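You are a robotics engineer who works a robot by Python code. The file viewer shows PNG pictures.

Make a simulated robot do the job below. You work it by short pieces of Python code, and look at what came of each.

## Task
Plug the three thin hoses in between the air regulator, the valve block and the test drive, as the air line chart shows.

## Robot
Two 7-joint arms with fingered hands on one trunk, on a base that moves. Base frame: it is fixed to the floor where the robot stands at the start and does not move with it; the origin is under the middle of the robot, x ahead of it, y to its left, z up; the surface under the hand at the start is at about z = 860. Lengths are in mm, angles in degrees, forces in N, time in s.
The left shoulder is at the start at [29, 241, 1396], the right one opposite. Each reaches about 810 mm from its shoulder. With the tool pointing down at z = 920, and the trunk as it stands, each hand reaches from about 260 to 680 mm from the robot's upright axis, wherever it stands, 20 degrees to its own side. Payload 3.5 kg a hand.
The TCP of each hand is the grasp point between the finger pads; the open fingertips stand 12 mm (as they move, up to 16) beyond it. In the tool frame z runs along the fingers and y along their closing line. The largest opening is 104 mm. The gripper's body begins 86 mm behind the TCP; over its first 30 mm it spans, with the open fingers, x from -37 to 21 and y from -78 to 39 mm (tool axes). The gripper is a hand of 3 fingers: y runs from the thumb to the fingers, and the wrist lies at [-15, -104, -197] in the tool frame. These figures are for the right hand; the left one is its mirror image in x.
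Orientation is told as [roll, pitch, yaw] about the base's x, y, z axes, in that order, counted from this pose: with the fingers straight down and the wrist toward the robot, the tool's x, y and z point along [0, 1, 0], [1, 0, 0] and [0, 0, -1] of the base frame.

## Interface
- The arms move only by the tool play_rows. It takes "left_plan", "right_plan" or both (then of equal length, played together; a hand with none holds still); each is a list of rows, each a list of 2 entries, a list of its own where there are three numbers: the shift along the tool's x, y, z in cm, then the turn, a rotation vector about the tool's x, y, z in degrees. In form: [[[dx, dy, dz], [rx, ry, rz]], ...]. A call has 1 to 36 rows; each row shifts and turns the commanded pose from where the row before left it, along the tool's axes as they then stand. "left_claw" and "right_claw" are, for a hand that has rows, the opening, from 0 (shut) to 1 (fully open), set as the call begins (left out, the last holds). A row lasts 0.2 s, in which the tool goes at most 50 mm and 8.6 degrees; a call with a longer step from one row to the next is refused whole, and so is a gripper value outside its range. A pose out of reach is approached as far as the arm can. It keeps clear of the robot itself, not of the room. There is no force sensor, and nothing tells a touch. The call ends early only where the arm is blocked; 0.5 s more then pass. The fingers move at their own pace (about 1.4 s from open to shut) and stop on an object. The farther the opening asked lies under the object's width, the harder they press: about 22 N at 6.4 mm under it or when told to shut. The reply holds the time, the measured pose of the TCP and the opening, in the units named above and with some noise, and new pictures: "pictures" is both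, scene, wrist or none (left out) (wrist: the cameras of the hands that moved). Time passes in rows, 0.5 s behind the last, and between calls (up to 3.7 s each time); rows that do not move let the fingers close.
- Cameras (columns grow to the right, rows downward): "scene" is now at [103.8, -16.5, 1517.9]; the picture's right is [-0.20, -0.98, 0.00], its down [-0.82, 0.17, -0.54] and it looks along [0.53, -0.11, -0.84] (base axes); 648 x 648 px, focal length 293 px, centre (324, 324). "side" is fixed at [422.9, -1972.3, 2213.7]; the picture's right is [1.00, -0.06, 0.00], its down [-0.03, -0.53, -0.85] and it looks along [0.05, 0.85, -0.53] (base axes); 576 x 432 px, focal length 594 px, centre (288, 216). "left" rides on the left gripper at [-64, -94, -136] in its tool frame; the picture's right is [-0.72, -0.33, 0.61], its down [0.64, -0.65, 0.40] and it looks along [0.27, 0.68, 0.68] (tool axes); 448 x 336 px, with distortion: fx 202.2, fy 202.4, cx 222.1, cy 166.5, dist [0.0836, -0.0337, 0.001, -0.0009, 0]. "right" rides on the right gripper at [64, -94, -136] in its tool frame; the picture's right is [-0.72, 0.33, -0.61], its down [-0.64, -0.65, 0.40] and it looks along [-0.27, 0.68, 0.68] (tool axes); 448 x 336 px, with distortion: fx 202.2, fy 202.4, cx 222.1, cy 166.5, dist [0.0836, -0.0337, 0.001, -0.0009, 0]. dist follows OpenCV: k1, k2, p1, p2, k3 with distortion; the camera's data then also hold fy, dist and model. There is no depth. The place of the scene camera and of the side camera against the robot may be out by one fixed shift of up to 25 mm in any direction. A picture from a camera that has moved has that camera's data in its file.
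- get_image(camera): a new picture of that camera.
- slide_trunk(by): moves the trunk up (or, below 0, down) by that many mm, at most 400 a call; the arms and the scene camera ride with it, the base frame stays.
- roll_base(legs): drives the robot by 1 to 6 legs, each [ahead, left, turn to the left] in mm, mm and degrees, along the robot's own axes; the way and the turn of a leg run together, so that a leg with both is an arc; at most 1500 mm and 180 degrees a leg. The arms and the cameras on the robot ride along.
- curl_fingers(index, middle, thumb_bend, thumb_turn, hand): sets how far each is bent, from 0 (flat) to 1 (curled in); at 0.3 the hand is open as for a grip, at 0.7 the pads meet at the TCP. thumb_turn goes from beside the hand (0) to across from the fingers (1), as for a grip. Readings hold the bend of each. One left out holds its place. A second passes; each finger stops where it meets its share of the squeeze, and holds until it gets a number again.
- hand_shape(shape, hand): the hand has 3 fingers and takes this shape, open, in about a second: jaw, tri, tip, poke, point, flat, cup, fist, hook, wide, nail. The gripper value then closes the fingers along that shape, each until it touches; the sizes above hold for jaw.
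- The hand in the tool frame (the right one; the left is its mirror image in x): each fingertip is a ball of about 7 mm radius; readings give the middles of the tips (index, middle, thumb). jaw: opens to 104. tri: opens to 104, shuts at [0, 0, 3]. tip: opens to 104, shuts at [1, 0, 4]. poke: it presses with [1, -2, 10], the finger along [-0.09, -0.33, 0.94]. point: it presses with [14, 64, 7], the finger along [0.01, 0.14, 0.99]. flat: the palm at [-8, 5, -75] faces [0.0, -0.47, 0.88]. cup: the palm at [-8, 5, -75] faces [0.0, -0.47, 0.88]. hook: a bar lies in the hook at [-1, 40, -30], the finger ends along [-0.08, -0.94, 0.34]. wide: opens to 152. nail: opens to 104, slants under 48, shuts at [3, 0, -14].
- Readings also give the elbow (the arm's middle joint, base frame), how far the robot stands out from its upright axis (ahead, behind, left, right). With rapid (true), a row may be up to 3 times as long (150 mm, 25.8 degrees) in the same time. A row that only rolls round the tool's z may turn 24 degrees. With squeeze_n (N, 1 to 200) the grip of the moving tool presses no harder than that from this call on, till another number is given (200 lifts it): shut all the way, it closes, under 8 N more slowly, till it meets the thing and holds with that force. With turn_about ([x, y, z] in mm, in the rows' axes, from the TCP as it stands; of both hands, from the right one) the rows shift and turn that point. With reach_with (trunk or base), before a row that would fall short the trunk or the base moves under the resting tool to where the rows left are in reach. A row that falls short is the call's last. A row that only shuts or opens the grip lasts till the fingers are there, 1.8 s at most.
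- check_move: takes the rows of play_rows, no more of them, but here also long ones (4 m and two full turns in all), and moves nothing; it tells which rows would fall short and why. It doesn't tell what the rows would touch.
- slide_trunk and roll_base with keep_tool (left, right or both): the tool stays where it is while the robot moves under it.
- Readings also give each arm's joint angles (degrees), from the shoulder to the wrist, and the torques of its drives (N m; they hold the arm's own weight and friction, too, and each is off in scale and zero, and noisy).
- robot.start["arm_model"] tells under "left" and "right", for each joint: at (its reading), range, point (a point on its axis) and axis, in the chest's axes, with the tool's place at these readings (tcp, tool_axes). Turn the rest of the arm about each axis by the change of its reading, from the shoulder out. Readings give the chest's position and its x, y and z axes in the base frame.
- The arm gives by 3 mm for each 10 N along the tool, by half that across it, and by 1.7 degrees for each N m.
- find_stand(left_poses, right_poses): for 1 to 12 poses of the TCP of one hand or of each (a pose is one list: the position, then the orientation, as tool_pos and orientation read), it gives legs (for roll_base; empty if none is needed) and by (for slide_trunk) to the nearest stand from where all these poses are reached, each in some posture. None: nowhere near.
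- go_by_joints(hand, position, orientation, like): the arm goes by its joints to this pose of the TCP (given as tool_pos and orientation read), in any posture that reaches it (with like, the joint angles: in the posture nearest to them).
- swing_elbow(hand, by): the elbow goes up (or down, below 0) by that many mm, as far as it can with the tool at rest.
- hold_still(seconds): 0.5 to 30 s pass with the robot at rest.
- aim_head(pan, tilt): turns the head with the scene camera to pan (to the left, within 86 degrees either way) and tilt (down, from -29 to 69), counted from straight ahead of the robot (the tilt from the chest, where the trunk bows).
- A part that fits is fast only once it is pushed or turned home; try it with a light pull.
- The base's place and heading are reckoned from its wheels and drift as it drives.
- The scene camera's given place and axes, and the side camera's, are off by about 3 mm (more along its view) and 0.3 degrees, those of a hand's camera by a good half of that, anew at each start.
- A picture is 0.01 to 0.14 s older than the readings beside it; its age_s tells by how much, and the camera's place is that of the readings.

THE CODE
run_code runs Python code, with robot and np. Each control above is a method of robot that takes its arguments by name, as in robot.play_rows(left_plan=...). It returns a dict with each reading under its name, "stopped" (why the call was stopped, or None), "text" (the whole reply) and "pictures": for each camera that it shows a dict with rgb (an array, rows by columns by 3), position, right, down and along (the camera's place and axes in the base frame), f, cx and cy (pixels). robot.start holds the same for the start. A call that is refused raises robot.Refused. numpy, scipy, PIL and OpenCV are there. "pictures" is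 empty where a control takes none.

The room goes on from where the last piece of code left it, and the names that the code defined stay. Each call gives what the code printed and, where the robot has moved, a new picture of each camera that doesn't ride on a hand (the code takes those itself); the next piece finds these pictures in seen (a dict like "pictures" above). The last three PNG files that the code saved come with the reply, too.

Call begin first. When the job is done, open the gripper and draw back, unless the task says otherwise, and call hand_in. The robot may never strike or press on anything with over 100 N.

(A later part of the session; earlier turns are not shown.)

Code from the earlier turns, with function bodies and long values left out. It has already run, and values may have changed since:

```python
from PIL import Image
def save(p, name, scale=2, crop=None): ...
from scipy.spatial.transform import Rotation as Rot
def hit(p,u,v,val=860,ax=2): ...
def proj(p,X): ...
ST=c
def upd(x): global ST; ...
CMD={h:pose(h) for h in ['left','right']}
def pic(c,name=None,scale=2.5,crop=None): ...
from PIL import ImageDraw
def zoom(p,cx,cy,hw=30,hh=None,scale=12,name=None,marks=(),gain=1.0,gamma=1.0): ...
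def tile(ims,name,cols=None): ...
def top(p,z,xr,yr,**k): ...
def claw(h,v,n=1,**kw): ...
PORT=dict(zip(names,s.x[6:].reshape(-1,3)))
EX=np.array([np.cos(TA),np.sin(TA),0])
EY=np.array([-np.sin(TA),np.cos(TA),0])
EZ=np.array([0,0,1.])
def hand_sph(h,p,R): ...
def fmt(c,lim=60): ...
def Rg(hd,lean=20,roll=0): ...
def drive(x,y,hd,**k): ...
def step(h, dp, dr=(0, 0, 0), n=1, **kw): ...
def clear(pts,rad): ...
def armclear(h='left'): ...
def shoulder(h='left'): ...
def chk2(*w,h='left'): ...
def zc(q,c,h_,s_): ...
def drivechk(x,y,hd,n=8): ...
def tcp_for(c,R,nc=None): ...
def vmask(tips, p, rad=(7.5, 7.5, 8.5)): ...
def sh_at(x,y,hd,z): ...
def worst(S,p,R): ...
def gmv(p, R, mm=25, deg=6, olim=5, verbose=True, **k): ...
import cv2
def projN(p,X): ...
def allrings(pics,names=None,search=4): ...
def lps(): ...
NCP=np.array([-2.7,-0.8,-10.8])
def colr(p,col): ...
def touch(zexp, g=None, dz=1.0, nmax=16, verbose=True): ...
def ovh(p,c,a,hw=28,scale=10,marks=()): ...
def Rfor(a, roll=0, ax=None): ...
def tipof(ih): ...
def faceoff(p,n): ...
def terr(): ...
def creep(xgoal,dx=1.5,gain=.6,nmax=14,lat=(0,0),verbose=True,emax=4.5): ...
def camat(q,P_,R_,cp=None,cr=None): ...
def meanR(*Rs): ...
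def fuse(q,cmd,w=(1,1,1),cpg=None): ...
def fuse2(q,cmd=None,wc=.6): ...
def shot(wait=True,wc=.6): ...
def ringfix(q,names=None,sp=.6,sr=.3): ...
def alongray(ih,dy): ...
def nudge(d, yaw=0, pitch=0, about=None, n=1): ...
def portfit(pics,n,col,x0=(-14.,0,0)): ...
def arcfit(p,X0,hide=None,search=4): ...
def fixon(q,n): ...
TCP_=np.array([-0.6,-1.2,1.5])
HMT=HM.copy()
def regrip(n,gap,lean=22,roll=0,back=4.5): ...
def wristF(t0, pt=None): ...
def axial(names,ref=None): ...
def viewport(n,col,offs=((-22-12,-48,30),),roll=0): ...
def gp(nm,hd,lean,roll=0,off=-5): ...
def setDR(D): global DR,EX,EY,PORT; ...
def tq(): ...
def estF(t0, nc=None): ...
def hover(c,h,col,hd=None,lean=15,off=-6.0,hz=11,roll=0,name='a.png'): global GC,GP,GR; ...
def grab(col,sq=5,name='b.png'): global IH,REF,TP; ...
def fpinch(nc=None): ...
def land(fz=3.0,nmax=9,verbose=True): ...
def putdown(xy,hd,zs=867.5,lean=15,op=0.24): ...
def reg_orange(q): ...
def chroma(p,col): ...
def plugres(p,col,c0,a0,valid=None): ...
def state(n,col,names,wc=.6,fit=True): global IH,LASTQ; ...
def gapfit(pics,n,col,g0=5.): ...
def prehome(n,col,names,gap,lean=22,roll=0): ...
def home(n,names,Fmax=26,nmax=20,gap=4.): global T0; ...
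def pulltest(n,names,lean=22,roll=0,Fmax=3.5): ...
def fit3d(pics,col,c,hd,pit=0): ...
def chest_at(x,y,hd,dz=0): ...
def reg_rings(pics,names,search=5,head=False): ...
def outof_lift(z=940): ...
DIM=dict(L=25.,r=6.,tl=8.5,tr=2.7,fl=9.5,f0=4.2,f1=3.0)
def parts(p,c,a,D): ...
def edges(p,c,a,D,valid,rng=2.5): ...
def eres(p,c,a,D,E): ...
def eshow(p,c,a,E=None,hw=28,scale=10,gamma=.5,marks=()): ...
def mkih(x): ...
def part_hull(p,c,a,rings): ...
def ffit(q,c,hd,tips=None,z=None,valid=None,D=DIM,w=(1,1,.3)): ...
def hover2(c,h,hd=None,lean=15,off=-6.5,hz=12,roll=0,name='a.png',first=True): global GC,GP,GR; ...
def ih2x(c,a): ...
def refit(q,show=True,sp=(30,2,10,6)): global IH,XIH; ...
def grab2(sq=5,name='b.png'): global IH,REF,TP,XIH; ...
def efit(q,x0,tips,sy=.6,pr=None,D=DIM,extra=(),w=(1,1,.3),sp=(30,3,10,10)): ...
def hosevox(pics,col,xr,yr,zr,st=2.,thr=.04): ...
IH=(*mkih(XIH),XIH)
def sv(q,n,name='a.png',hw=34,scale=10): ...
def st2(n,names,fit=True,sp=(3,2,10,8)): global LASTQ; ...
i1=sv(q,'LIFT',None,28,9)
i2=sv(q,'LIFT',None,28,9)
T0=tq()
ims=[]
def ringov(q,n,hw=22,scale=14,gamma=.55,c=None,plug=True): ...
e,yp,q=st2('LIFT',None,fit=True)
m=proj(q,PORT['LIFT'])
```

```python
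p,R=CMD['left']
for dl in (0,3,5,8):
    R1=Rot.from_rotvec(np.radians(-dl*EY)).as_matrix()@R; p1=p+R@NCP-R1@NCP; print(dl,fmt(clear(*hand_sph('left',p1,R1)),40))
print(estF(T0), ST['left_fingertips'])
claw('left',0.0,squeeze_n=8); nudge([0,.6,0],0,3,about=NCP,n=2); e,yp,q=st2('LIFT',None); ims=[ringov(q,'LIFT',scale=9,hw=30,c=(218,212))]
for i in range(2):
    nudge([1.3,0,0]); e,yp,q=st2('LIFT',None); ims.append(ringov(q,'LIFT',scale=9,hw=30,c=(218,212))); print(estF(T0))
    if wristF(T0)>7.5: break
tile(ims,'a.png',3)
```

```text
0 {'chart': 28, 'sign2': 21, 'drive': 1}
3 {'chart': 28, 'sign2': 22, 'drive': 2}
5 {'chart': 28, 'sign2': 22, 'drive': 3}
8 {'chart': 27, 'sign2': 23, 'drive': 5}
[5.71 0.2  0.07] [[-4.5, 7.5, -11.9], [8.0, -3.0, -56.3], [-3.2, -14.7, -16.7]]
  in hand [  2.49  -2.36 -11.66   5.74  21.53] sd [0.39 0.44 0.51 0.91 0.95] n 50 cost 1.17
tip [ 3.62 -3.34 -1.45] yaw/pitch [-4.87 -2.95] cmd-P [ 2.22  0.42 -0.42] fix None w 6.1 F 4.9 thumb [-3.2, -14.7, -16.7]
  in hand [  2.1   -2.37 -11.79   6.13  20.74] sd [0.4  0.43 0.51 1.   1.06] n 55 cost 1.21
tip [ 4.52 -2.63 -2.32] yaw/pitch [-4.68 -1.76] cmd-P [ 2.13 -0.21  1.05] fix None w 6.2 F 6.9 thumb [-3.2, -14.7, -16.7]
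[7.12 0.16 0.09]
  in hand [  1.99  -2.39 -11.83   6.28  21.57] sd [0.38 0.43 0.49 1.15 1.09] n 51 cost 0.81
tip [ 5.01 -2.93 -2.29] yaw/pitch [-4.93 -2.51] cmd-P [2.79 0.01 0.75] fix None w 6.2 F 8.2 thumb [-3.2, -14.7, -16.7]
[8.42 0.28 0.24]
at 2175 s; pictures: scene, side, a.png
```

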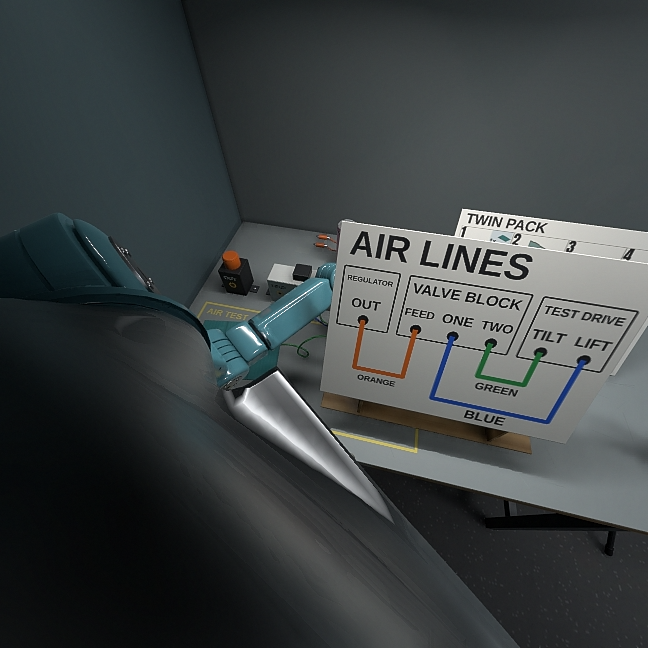

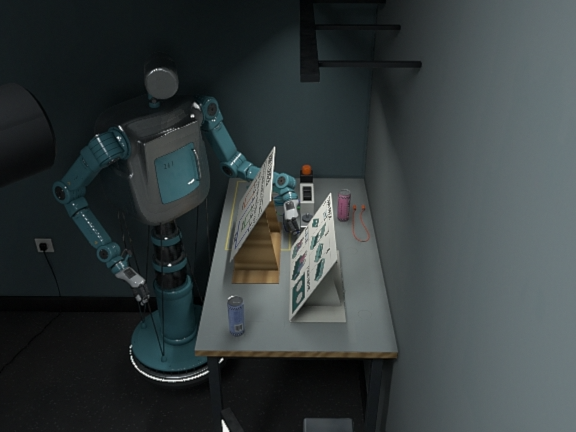

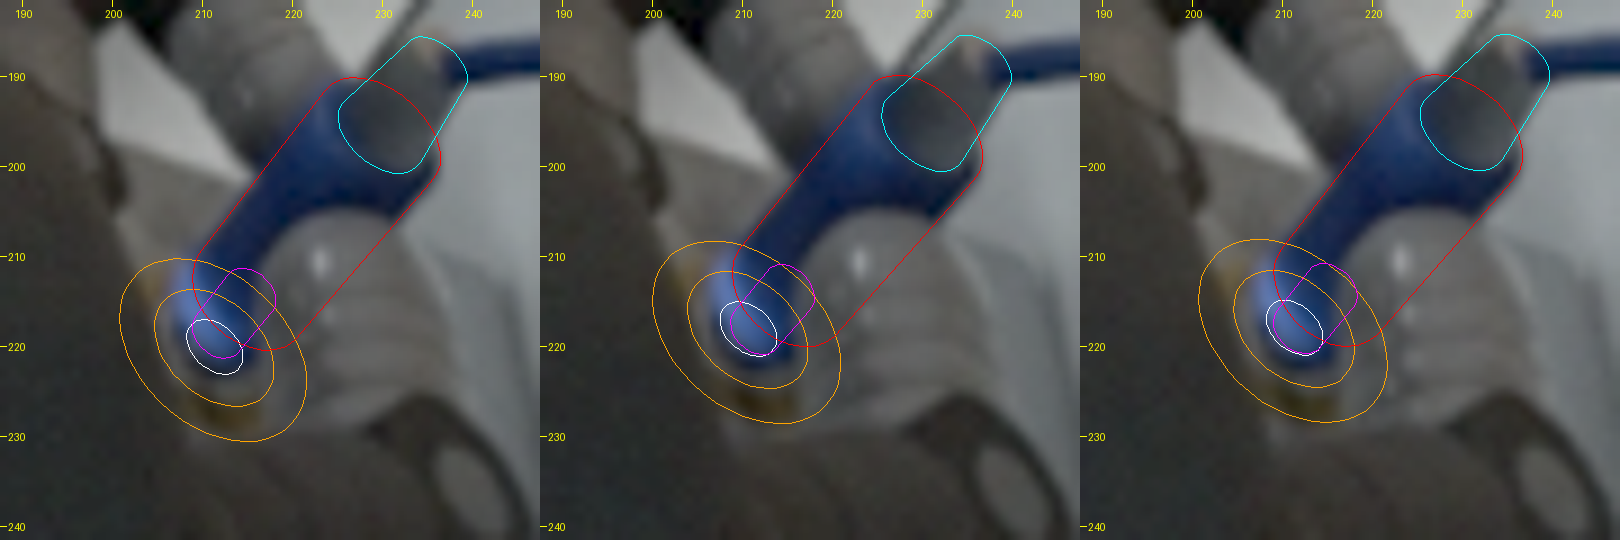

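```python
nudge([-3.8,0,0],n=2); print(round(wristF(T0),1),estF(T0))
claw('left',0.22,squeeze_n=5); q=shot(); 
q2=fixon(q,'TILT'); g=gapfit([dict(q2,valid=vmask(ST['left_fingertips'],q2))],'LIFT','blue'); print('gap',g)
tile([ringov(q2,'LIFT',scale=9,hw=30,c=(218,212),plug=False),eshow(q2,PORT['LIFT']-(g+12.5)*EX,EX,hw=30,scale=9)],'a.png')
```

```text
3.2 [2.72 1.86 1.49]
  arc [ 0.9 -1.4] 0.263 shift [0.54 0.62 0.38]
gap 3.9900044913653034
at 2178 s; pictures: scene, side, a.png
```

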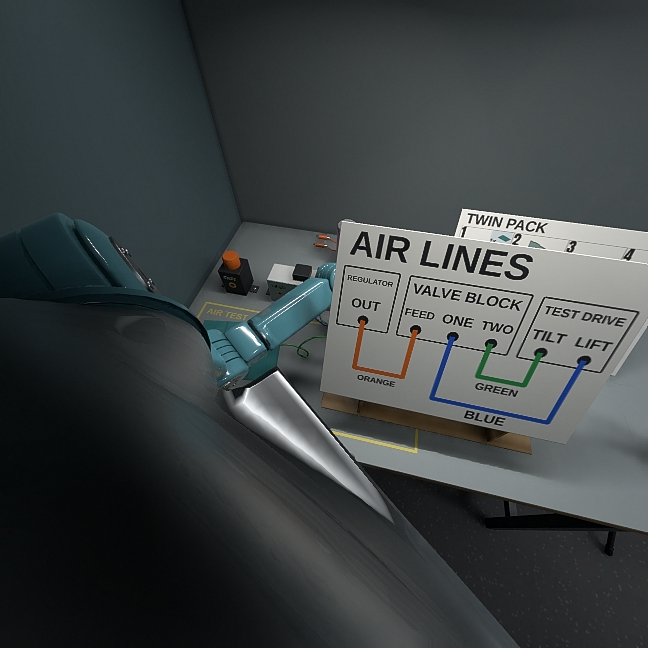

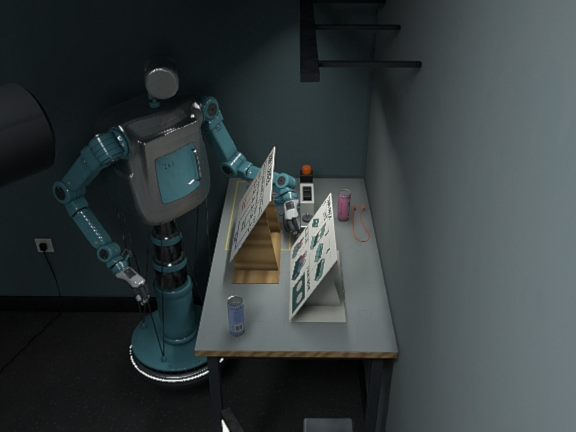

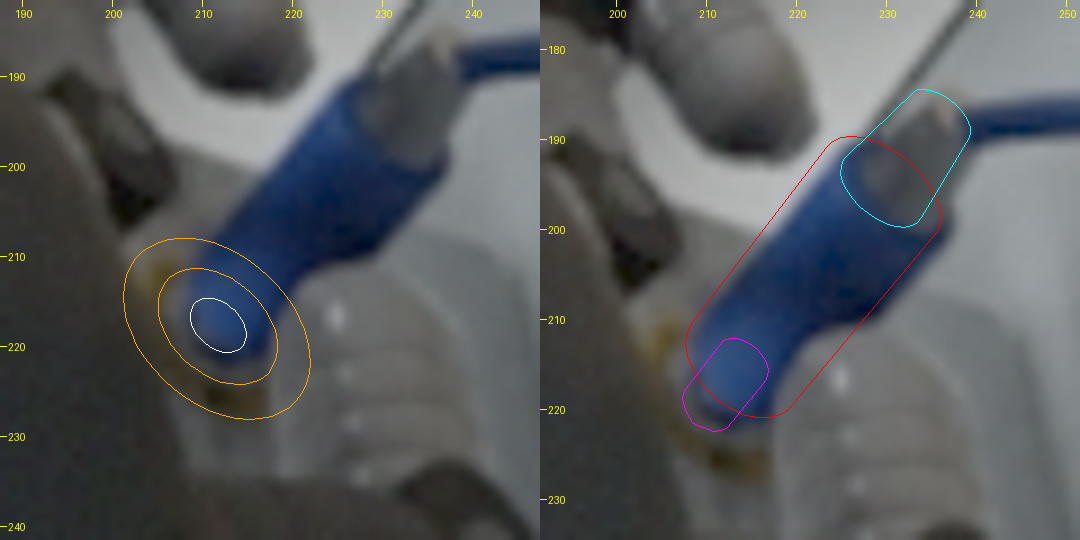

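```python
step('left',[-6,0,38],n=4); print(fmt(armclear(),50))
upd(robot.hand_shape(shape='tip',hand='left')); claw('left',0.26); print(ST['left_fingertips'])
for lean in (16,19,22):
  for roll in (10,15):
    R=Rg(0,lean,roll); 
    print(lean,roll,[fmt(clear(*hand_sph('left',tcp_for(PORT['LIFT']+[dx,0,dz],R,TCP_),R)),35) for dx,dz in ((-21,40),(-21,0),(-12,0))])
q=shot(); save(q,'a.png',2)
```

```text
{'chart': 22}
[[-1.1, 20.6, 3.8], [8.5, -3.7, -47.4], [0.1, -20.9, 1.9]]
16 10 [{'chart': 29, 'drive': 27}, {'chart': 29, 'sign2': 29, 'drive': 9}, {'chart': 29, 'sign2': 25, 'drive': 1}]
16 15 [{'drive': 26}, {'chart': 32, 'sign2': 33, 'drive': 8}, {'sign2': 29, 'drive': 0}]
19 10 [{'chart': 27, 'drive': 29}, {'chart': 27, 'sign2': 30, 'drive': 11}, {'chart': 28, 'sign2': 26, 'drive': 3}]
19 15 [{'chart': 33, 'drive': 27}, {'chart': 26, 'sign2': 34, 'drive': 10}, {'sign2': 30, 'drive': 1}]
22 10 [{'chart': 20, 'drive': 31}, {'chart': 20, 'sign2': 31, 'drive': 13}, {'chart': 27, 'sign2': 27, 'drive': 5}]
22 15 [{'chart': 27, 'drive': 28}, {'chart': 20, 'sign2': 35, 'drive': 12}, {'chart': 29, 'sign2': 31, 'drive': 3}]
at 2184 s; pictures: scene, side, a.png
```

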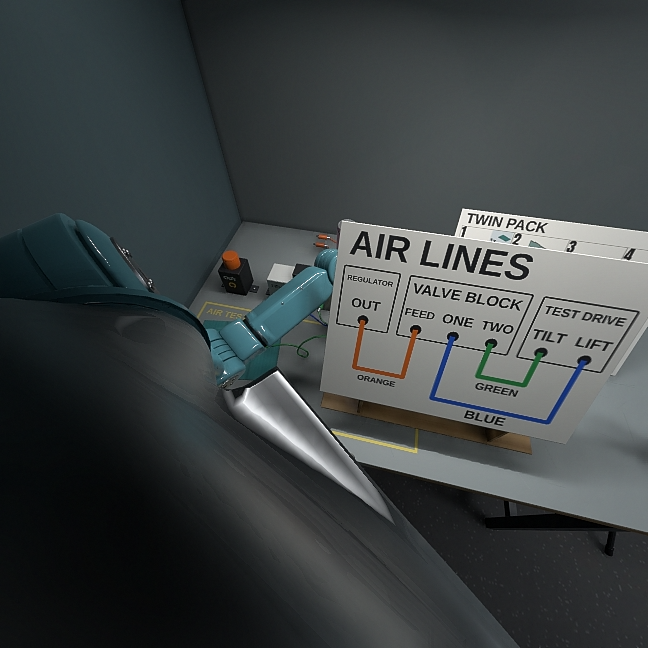

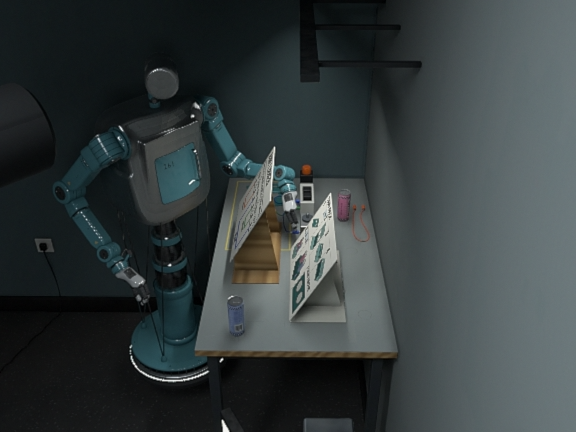

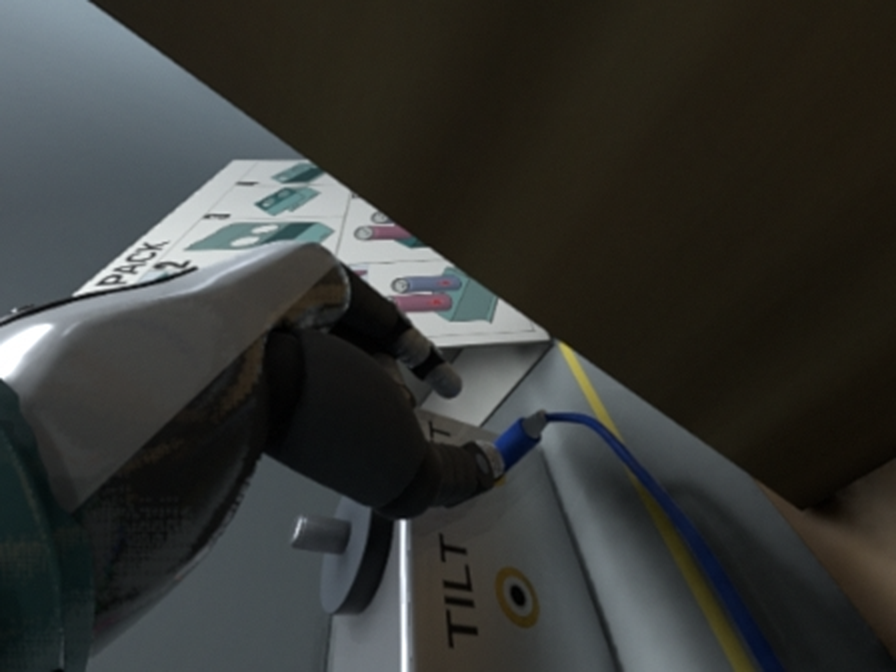

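```python
q2=fixon(q,'TILT'); print('gap',gapfit([dict(q2,valid=lambda X:HMT[X[:,1].astype(int),X[:,0].astype(int)]==0)],'LIFT','blue'))
e=prehome('LIFT','blue',['TILT'],3.7,20,13); print(fmt(armclear(),50))
```

```text
arc [0.9 0.4] 0.395 shift [ 0.29 -0.29  0.49]
gap 4.647784685198424
pinch->goal [ 0.85 -0.36  0.96]
{'chart': 26}
at 2188 s; pictures: scene, side, b.png
```

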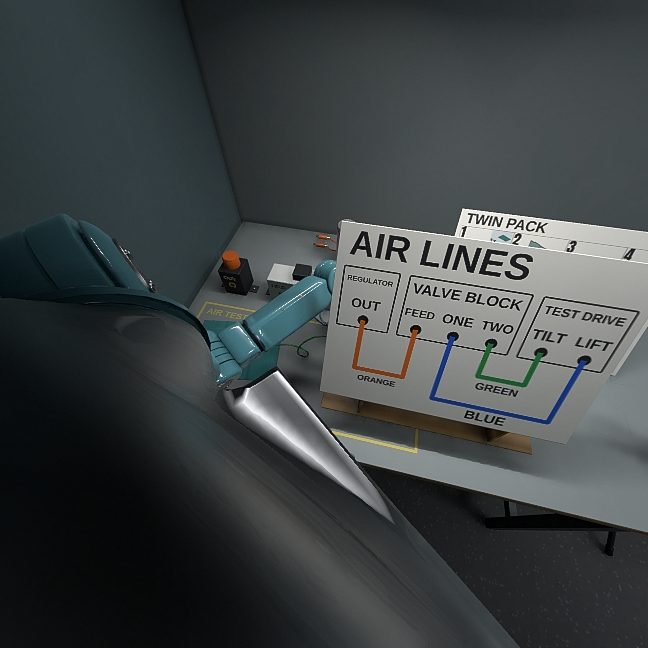

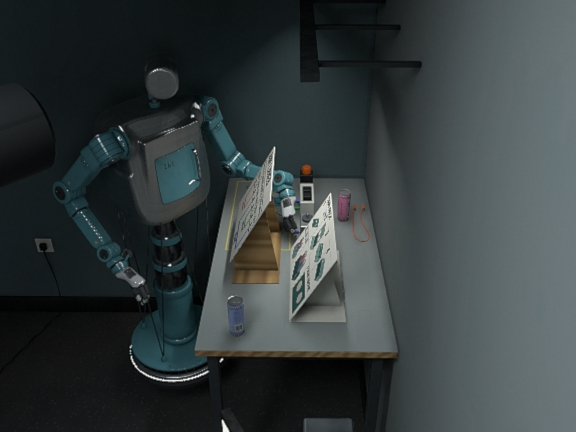

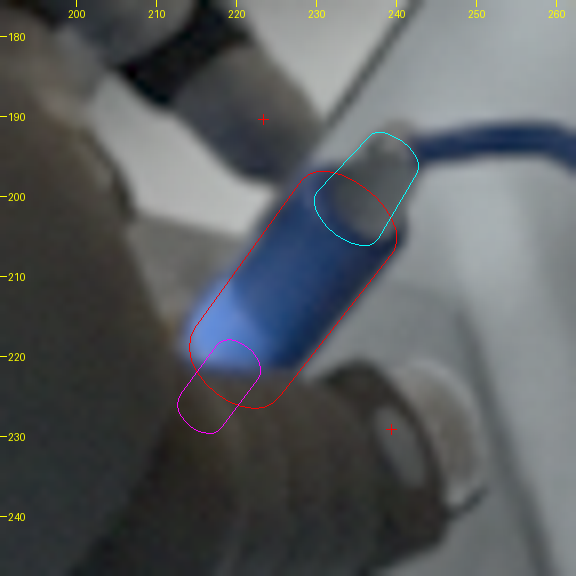

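```python
step('left',[0,.8*e[1],.8*e[2]]); home('LIFT',['TILT'],gap=4.2)
```

```text
0 cmd 2.5 adv [ 0.46 -1.03  1.02] F 3.2 [ 3.25 -1.56  0.71] w 6.4
1 cmd 5.0 adv [ 1.31 -0.93  0.81] F 5.4 [ 5.39 -0.45  0.69] w 6.2
2 cmd 7.5 adv [ 2.19 -1.6  -0.02] F 8.9 [8.79 0.36 0.21] w 6.2
3 cmd 9.0 adv [ 2.79 -1.12 -0.99] F 10.9 [10.44  1.91  0.65] w 6.1
4 cmd 10.5 adv [ 4.31 -1.65  0.25] F 11.9 [11.39  2.2   0.8 ] w 6.2
5 cmd 12.0 adv [ 3.57 -1.22 -0.42] F 13.4 [12.44  3.95  1.9 ] w 7.1
6 cmd 13.5 adv [ 6.54 -0.83  0.35] F 12.4 [11.59  3.04  1.84] w 6.4
7 cmd 15.0 adv [ 6.74 -0.91  0.24] F 13.8 [13.01  3.39  2.07] w 6.4
8 cmd 16.5 adv [ 7.14 -0.97 -1.2 ] F 17.1 [16.1   3.93  2.15] w 6.5
9 cmd 18.0 adv [ 8.06 -0.67 -1.13] F 17.7 [16.5   5.14  2.18] w 5.9
10 cmd 19.5 adv [ 8.15 -0.91 -1.32] F 20.1 [18.55  5.92  3.54] w 5.9
11 cmd 21.0 adv [ 9.18 -0.11 -1.23] F 20.8 [19.27  6.11  3.53] w 5.9
12 cmd 22.5 adv [10.59 -0.61 -0.21] F 22.7 [20.94  5.16  4.67] w 6.0
eased F 6.4 [4.54 5.72 5.68]
at 2206 s; pictures: scene, side, c.png
```

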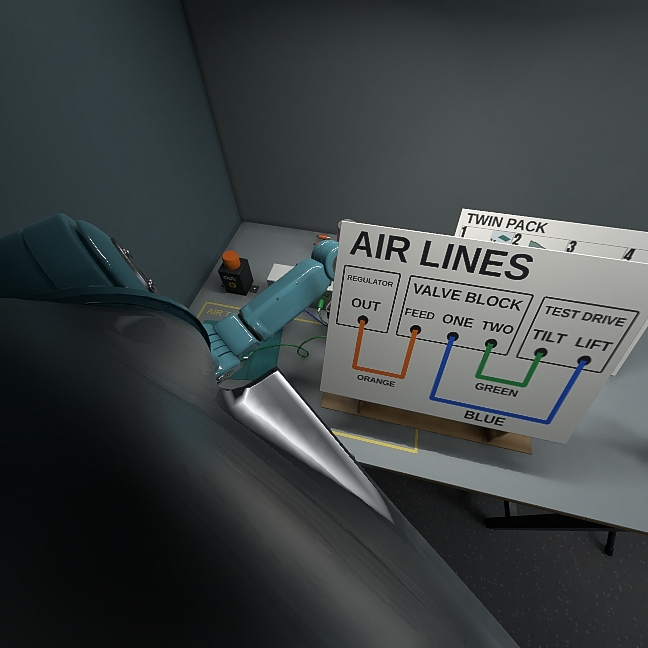

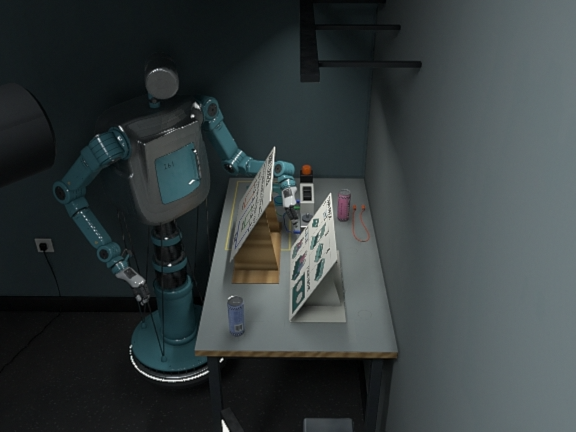

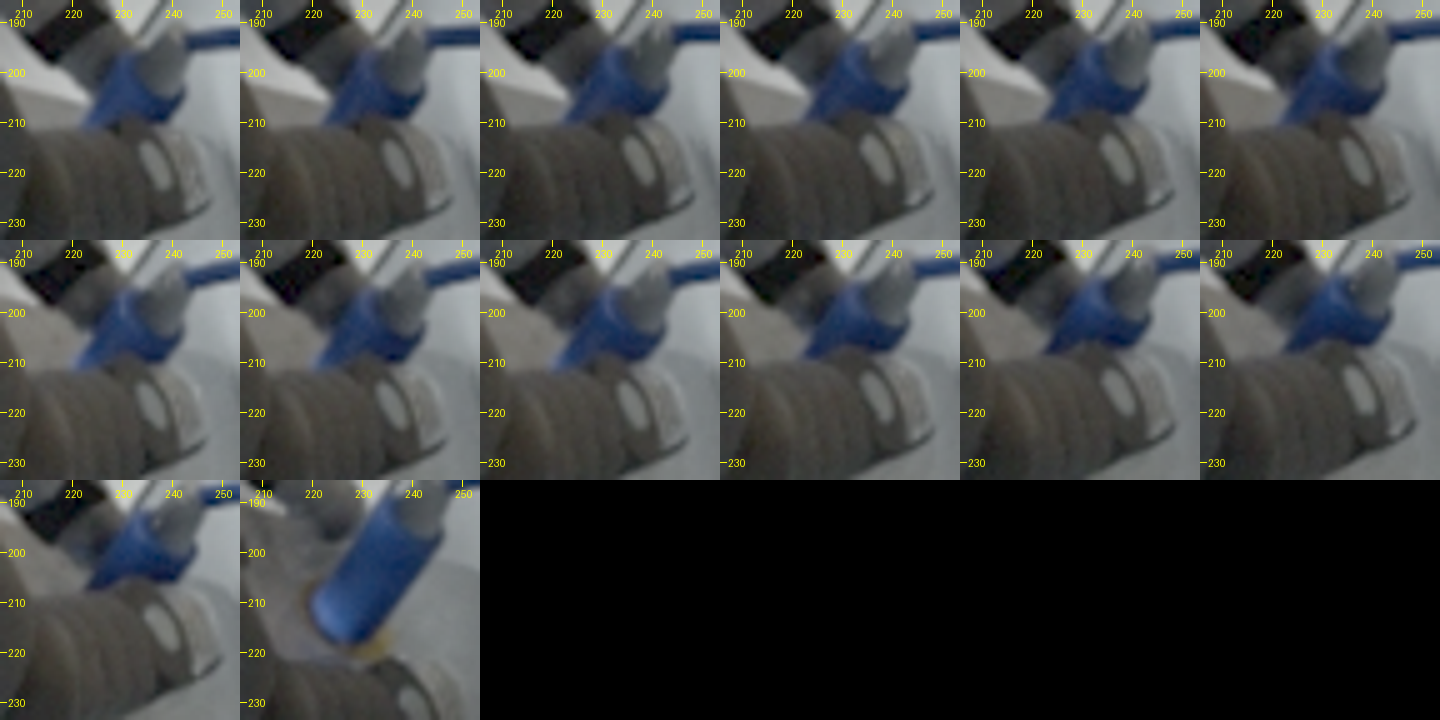

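```python
vt=lambda X:HMT[X[:,1].astype(int),X[:,0].astype(int)]==0
R=Rg(0,14,13); gmv(PORT['LIFT']+[-24,0,58],R,verbose=False); q=shot(); q['hm']=HMT; q2=fixon(q,'TILT'); q2['valid']=vt
g=gapfit([q2],'LIFT','blue',1.); print('gap',g); i1=eshow(q2,PORT['LIFT']-(g+12.5)*EX,EX,hw=26,scale=10)
pulltest('LIFT',['TILT'],20,13)
gmv(PORT['LIFT']+[-24,0,58],R,verbose=False); q=shot(); q['hm']=HMT; q2=fixon(q,'TILT'); q2['valid']=vt
g=gapfit([q2],'LIFT','blue',1.); print('gap',g); tile([i1,zc(q2,PORT['LIFT']-12*EX,26,10)],'a.png')
```

```text
arc [ 0.5 -0. ] 0.288 shift [ 0.27 -0.08  0.25]
gap -1.4329705964465542
  closed F 0.0
  pull -0.3 F -1.4 9.9
  pull -1.5 F -3.3 9.8
  pull -2.5 F -4.3 9.8
  arc [ 0.6 -0.4] 0.287 shift [0.45 0.13 0.31]
gap -1.7591432913345946
at 2222 s; pictures: scene, side, a.png
```

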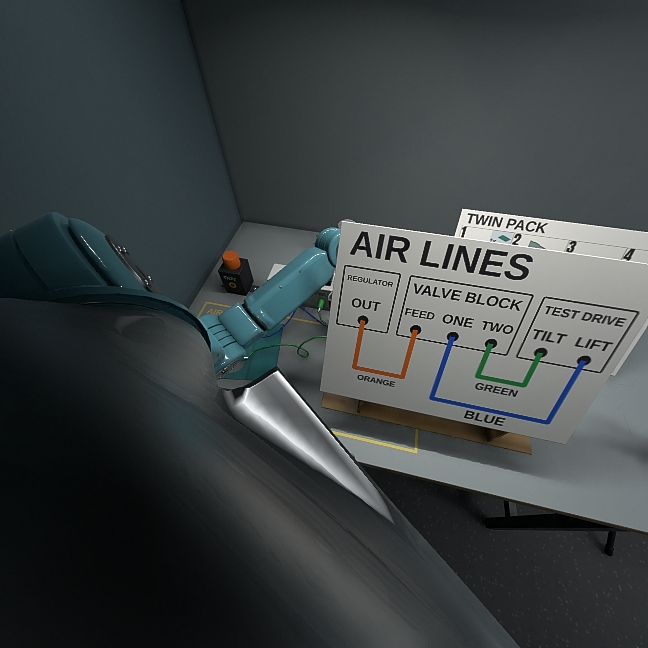

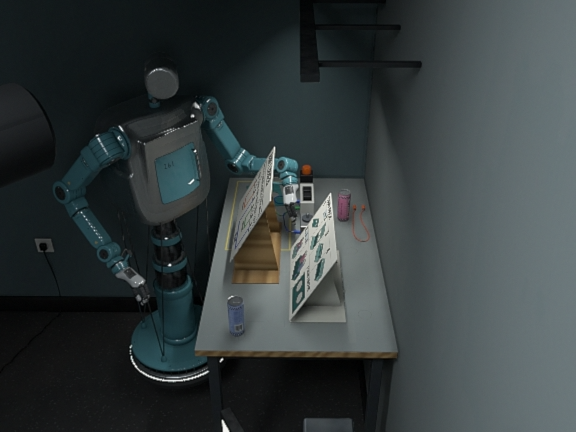

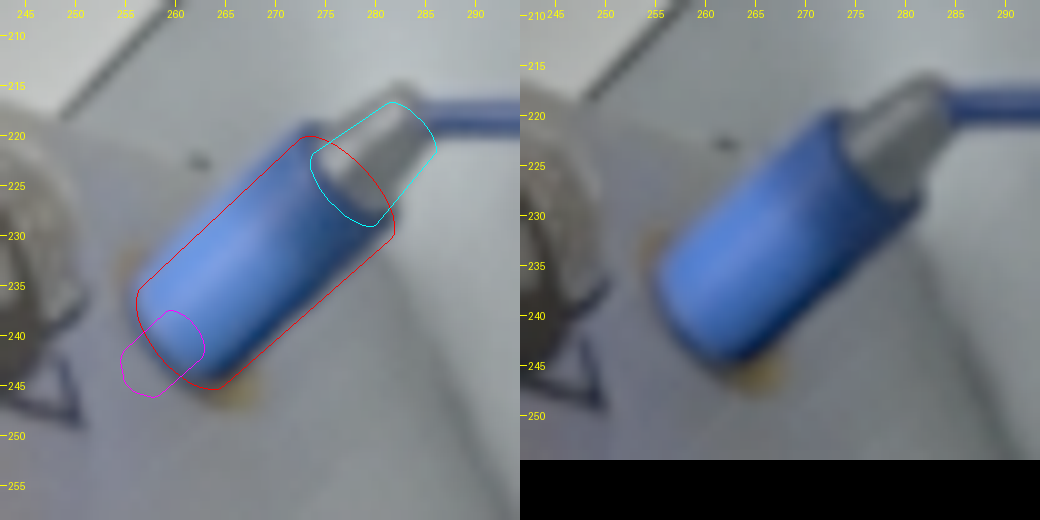

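```python
R=Rg(0,14,13)
gmv(tcp_for([535,125,975],R,TCP_),R,verbose=False); gmv(tcp_for([530,200,995],R,TCP_),R,verbose=False); qa=shot()
R=Rg(5,15,5); gmv(tcp_for([500,280,1000],R,TCP_),R,verbose=False); qb=shot()
upd(robot.hand_shape(shape='nail',hand='left')); claw('left',0.22,squeeze_n=5)
R=Rg(10,10,0); gmv(tcp_for([420,350,1000],R,TCP_),R); qc=shot()
tile([Image.fromarray(q['rgb']).resize((672,504)) for q in (qa,qb,qc)],'a.png',2)
s=pic('scene'); zoom(s,270,325,70,scale=6,gamma=.65).save('b.png')
```

```text
elbow lowered 39 -> 79
at [418.3, 346.5, 1003.9] [9.7, 0.0, -80.2] q [-27.8, 19.4, 46.3, 136.7, 67.1, -91.0, -55.3] elb [141.5, 519.7, 1081.9] arm {} hand path {} t 2234.2
at 2235 s; pictures: scene, side, a.png, b.png
```

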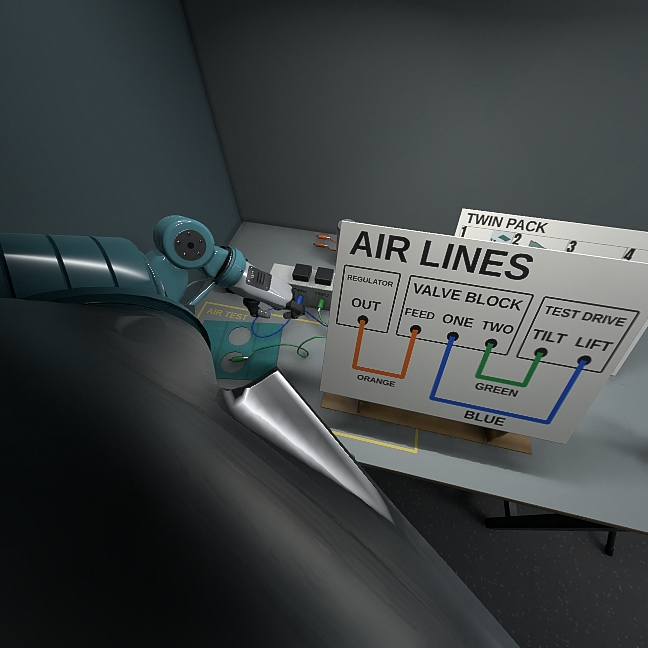

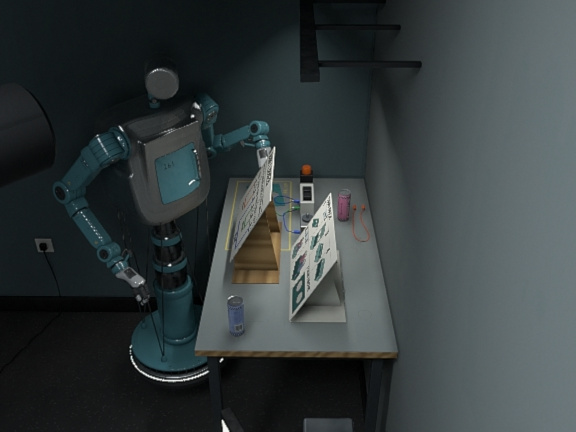

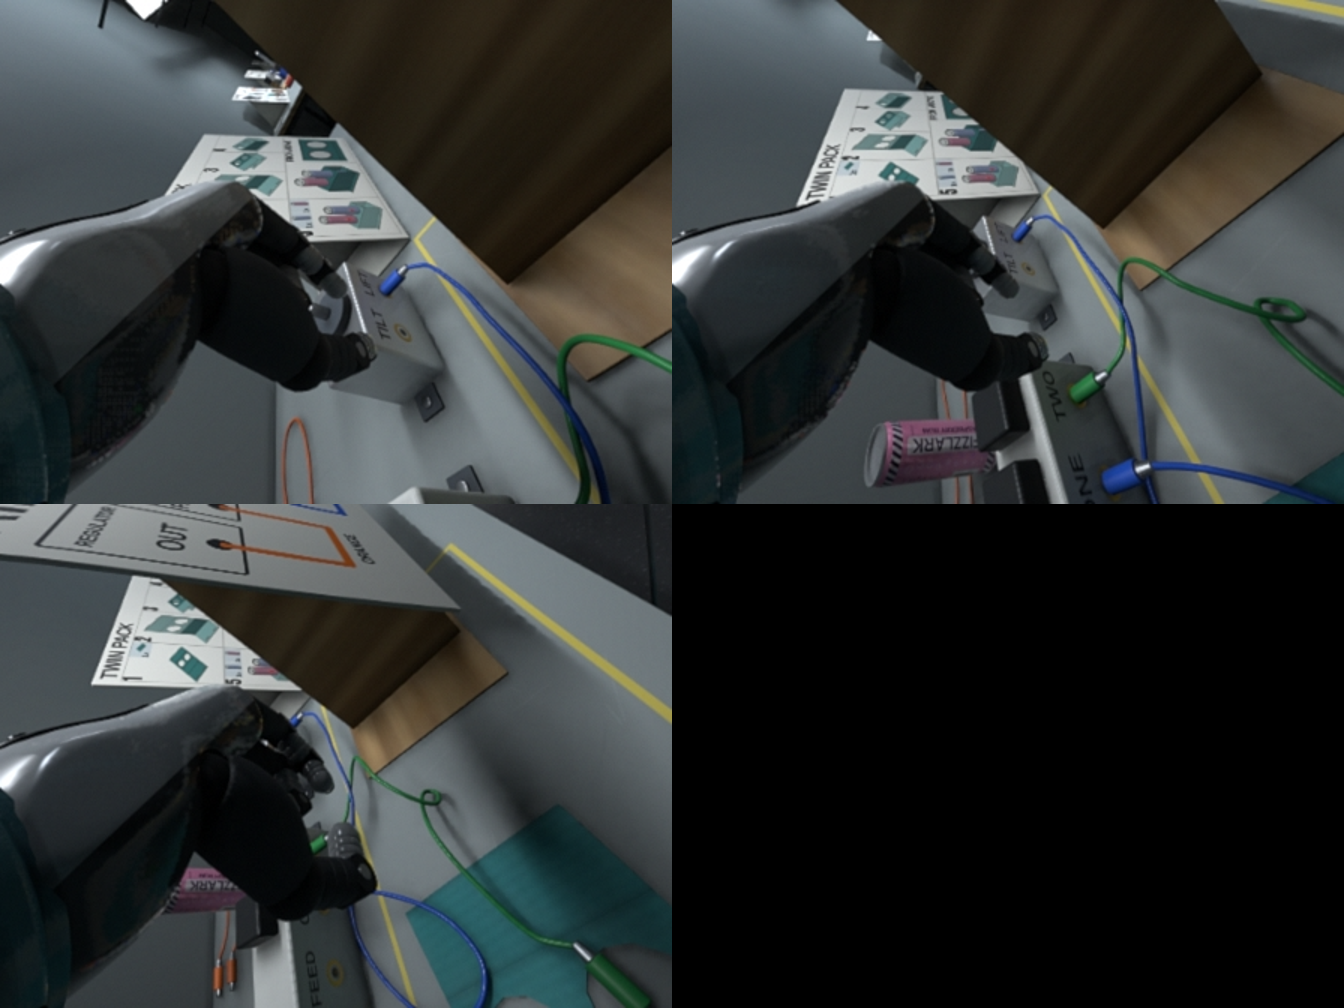

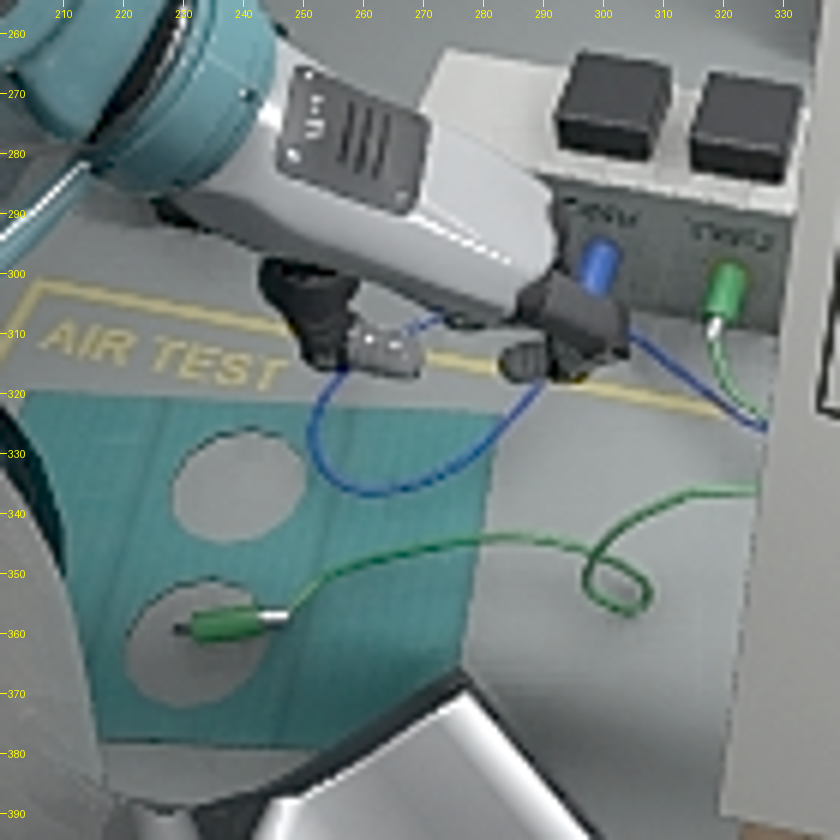

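```python
A=hit(s,229,359.3,866); B=hit(s,247,357.2,866); print(A,B,(A+B)/2,np.degrees(np.arctan2(*(A-B)[1::-1])))
A2=hit(qc,(650)/1.5,(1005-504)/1.5,866); B2=hit(qc,577/1.5,(947-504)/1.5,866); print(A2,B2,np.degrees(np.arctan2(*(A2-B2)[1::-1])))
print(shoulder())
c=(A+B)/2
for hd in (70,85,100):
    R=Rg(hd,12); p=tcp_for(c+[0,0,2],R,NCP); print(hd,worst(shoulder(),p,R),fmt(clear(*hand_sph('left',p,R)),60))
    chk2((tcp_for(c+[0,0,100],R,NCP),R),(p,R))
```

```text
[361.38 464.63 866.  ] [376.24 427.03 866.  ] [368.81 445.83 866.  ] 111.5621126383206
[364.97 459.4  866.  ] [381.89 428.79 866.  ] 118.93279409745645
[ 168.12  350.57 1332.64]
70 (np.float64(-64.15342349799894), np.float64(315.0149701445391)) {'table': 16}
85 (np.float64(-57.85266936792078), np.float64(306.33592972664997)) {'table': 16}
100 (np.float64(-48.80208650264155), np.float64(302.44355038110365)) {'table': 16}
at 2235 s; pictures: scene, side
```

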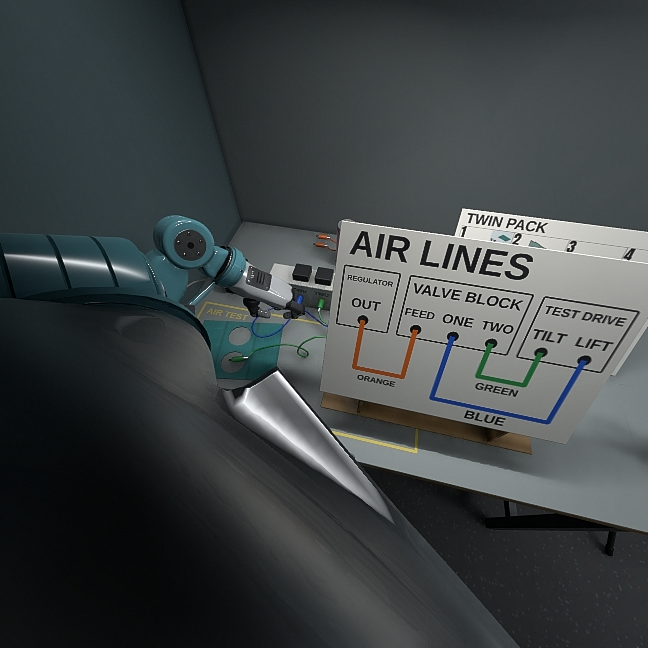

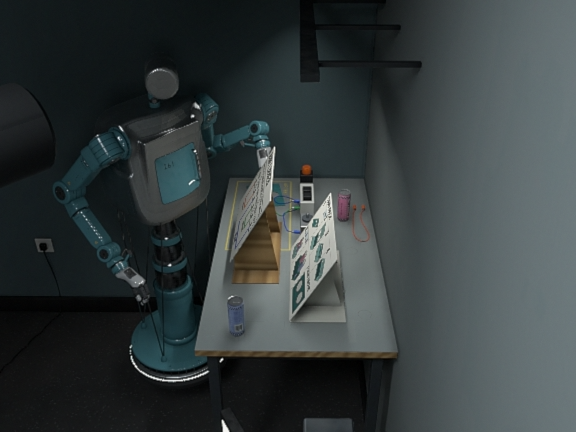

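```python
print(drivechk(-40,95,-27))
S=sh_at(-40,95,-27,1333); print(S)
for hd in (60,85,100,115):
    R=Rg(hd,12); p=tcp_for(c+[0,0,2],R,NCP); print(hd,worst(S,p,R),worst(S,p+[0,0,80],R))
print(ST['left_joint angles'], [(j['range']) for j in robot.start['arm_model']['left']['joints']] if 'joints' in robot.start['arm_model']['left'] else robot.start['arm_model']['left'].keys())
```

```text
{'left': {'chart': 27, 'lwall': 59}, 'right': {}}
[ 104.85  289.01 1333.  ]
60 (np.float64(-6.734852811317026), np.float64(375.3135390719304)) (np.float64(-13.64580351614395), np.float64(320.29678712118675))
85 (np.float64(-2.1167269957708754), np.float64(352.4152949984141)) (np.float64(-12.755300557314477), np.float64(293.1319146361867))
100 (np.float64(3.5080645653462597), np.float64(345.5407845211052)) (np.float64(-10.156378760613428), np.float64(284.83014762647275))
115 (np.float64(11.38705385068566), np.float64(344.90071448293753)) (np.float64(-4.924615359558672), np.float64(284.053308518486))
[-27.7, 19.2, 46.3, 136.8, 66.7, -90.9, -54.9] dict_keys(['at', 'range', 'point', 'axis', 'slides', 'tcp', 'tool_axes'])
at 2235 s; pictures: none, as the robot has not moved
```

```python
print(robot.start['arm_model']['left']['range'])
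r=drive(-45,70,-25,keep_tool='left'); print(r['stopped'], fmt(armclear(),80))
S=shoulder(); print(S)
for hd in (85,100,115):
    R=Rg(hd,12); p=tcp_for(c+[0,0,2],R,NCP); print(hd,worst(S,p,R),worst(S,p+[0,0,80],R), chk2((tcp_for(c+[20,-30,110],Rg(hd/2,10),NCP),Rg(hd/2,10)),(tcp_for(c+[0,0,70],R,NCP),R),(p,R)))
```

```text
[[-66.0, 170.0], [-23.0, 147.0], [-147.0, 147.0], [2.0, 144.0], [-164.0, 164.0], [-115.0, 115.0], [-172.0, 172.0]]
left [417.5, 346.0, 1003.9] [9.9, -0.2, -79.6] w 23.3 q [-16.6, 35.0, 42.1, 114.0, 75.6, -92.4, -67.2] elb [117.9, 460.4, 1101.1]
right [-26.3, -251.8, 734.1] [-0.1, -9.9, -24.6] w 20.8 q [-47.5, 9.7, 0.7, 97.6, -18.5, -0.5, 28.0] elb [-319.3, -129.1, 1119.4]
 base [-46.6, 62.3, -24.8] chest [-28.3, 57.6, 1333.2] [0.9058, -0.4209, -0.0484] out [336.0, 243.0, 580.0, 342.0] t 2237.8
None {}
[  90.96  267.38 1332.15]
85 (np.float64(18.173193798995058), np.float64(367.50434738625944)) (np.float64(8.569838940263551), np.float64(311.3293236707039)) OK
100 (np.float64(22.90074958833297), np.float64(359.5758965223638)) (np.float64(10.454319395149696), np.float64(301.92934237884043)) OK
115 (np.float64(29.817730344547726), np.float64(358.03179392239434)) (np.float64(14.610538562483583), np.float64(300.08876668203567)) OK
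at 2238 s; pictures: scene, side
```

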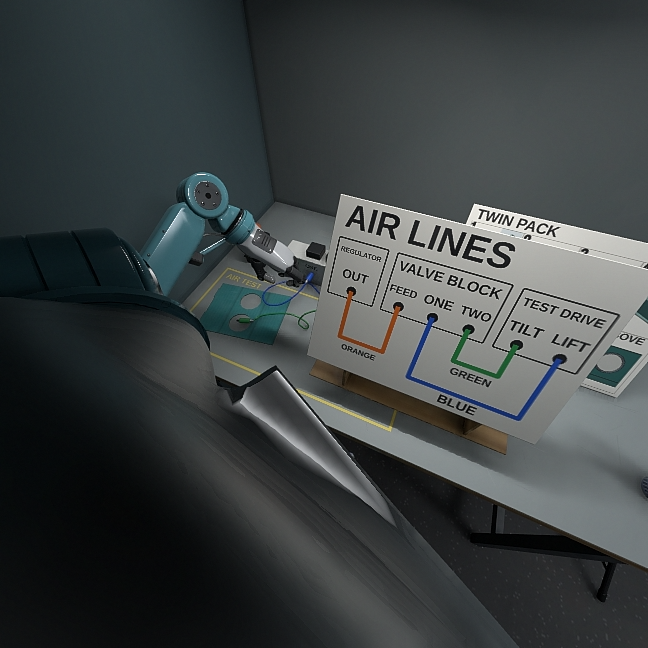

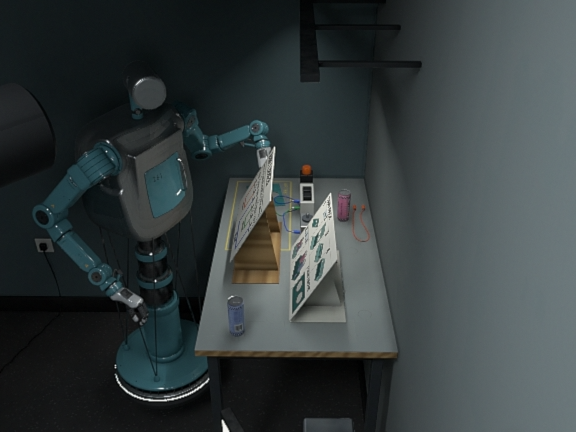

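```python
q=shot(); O=allrings([q],['FEED','TILT'],8); print([(n,(uv-proj(p,PORT[n])).round(1),round(float(s_),2)) for i,n,p,uv,s_ in O])
c0=np.array([372,442,866.])
R=Rg(55,10); gmv(tcp_for(c0+[20,-35,105],R,NCP),R,verbose=False); qa=shot()
R=Rg(112,14); gmv(tcp_for(c0+[0,0,60],R,NCP),R); qb=shot()
def seed(q,col,near,z=866,thr=.12,rad=45):
    M=(colr(q,col)>thr).astype(np.uint8); M=cv2.morphologyEx(M,cv2.MORPH_OPEN,np.ones((7,7),np.uint8)); v,u=np.nonzero(M)
    X=np.array([hit(q,a,b,z) for a,b in zip(u,v)]); X=X[np.linalg.norm(X[:,:2]-near[:2],axis=1)<rad]; return X.mean(0),len(X)
tile([Image.fromarray(q['rgb']).resize((672,504)) for q in (qa,qb)],'a.png',2)
top(qb,866,(320,430),(390,500),s=7,gamma=.6).save('b.png')
```

```text
[('FEED', array([ 0.6, -1.3]), 0.8)]
at [370.4, 446.7, 916.3] [14.4, 0.0, 22.3] q [-27.7, 12.6, 33.9, 126.2, -1.5, -76.4, 23.5] elb [10.1, 396.2, 1072.6] arm {} hand path {} t 2244.4
at 2245 s; pictures: scene, side, a.png, b.png
```

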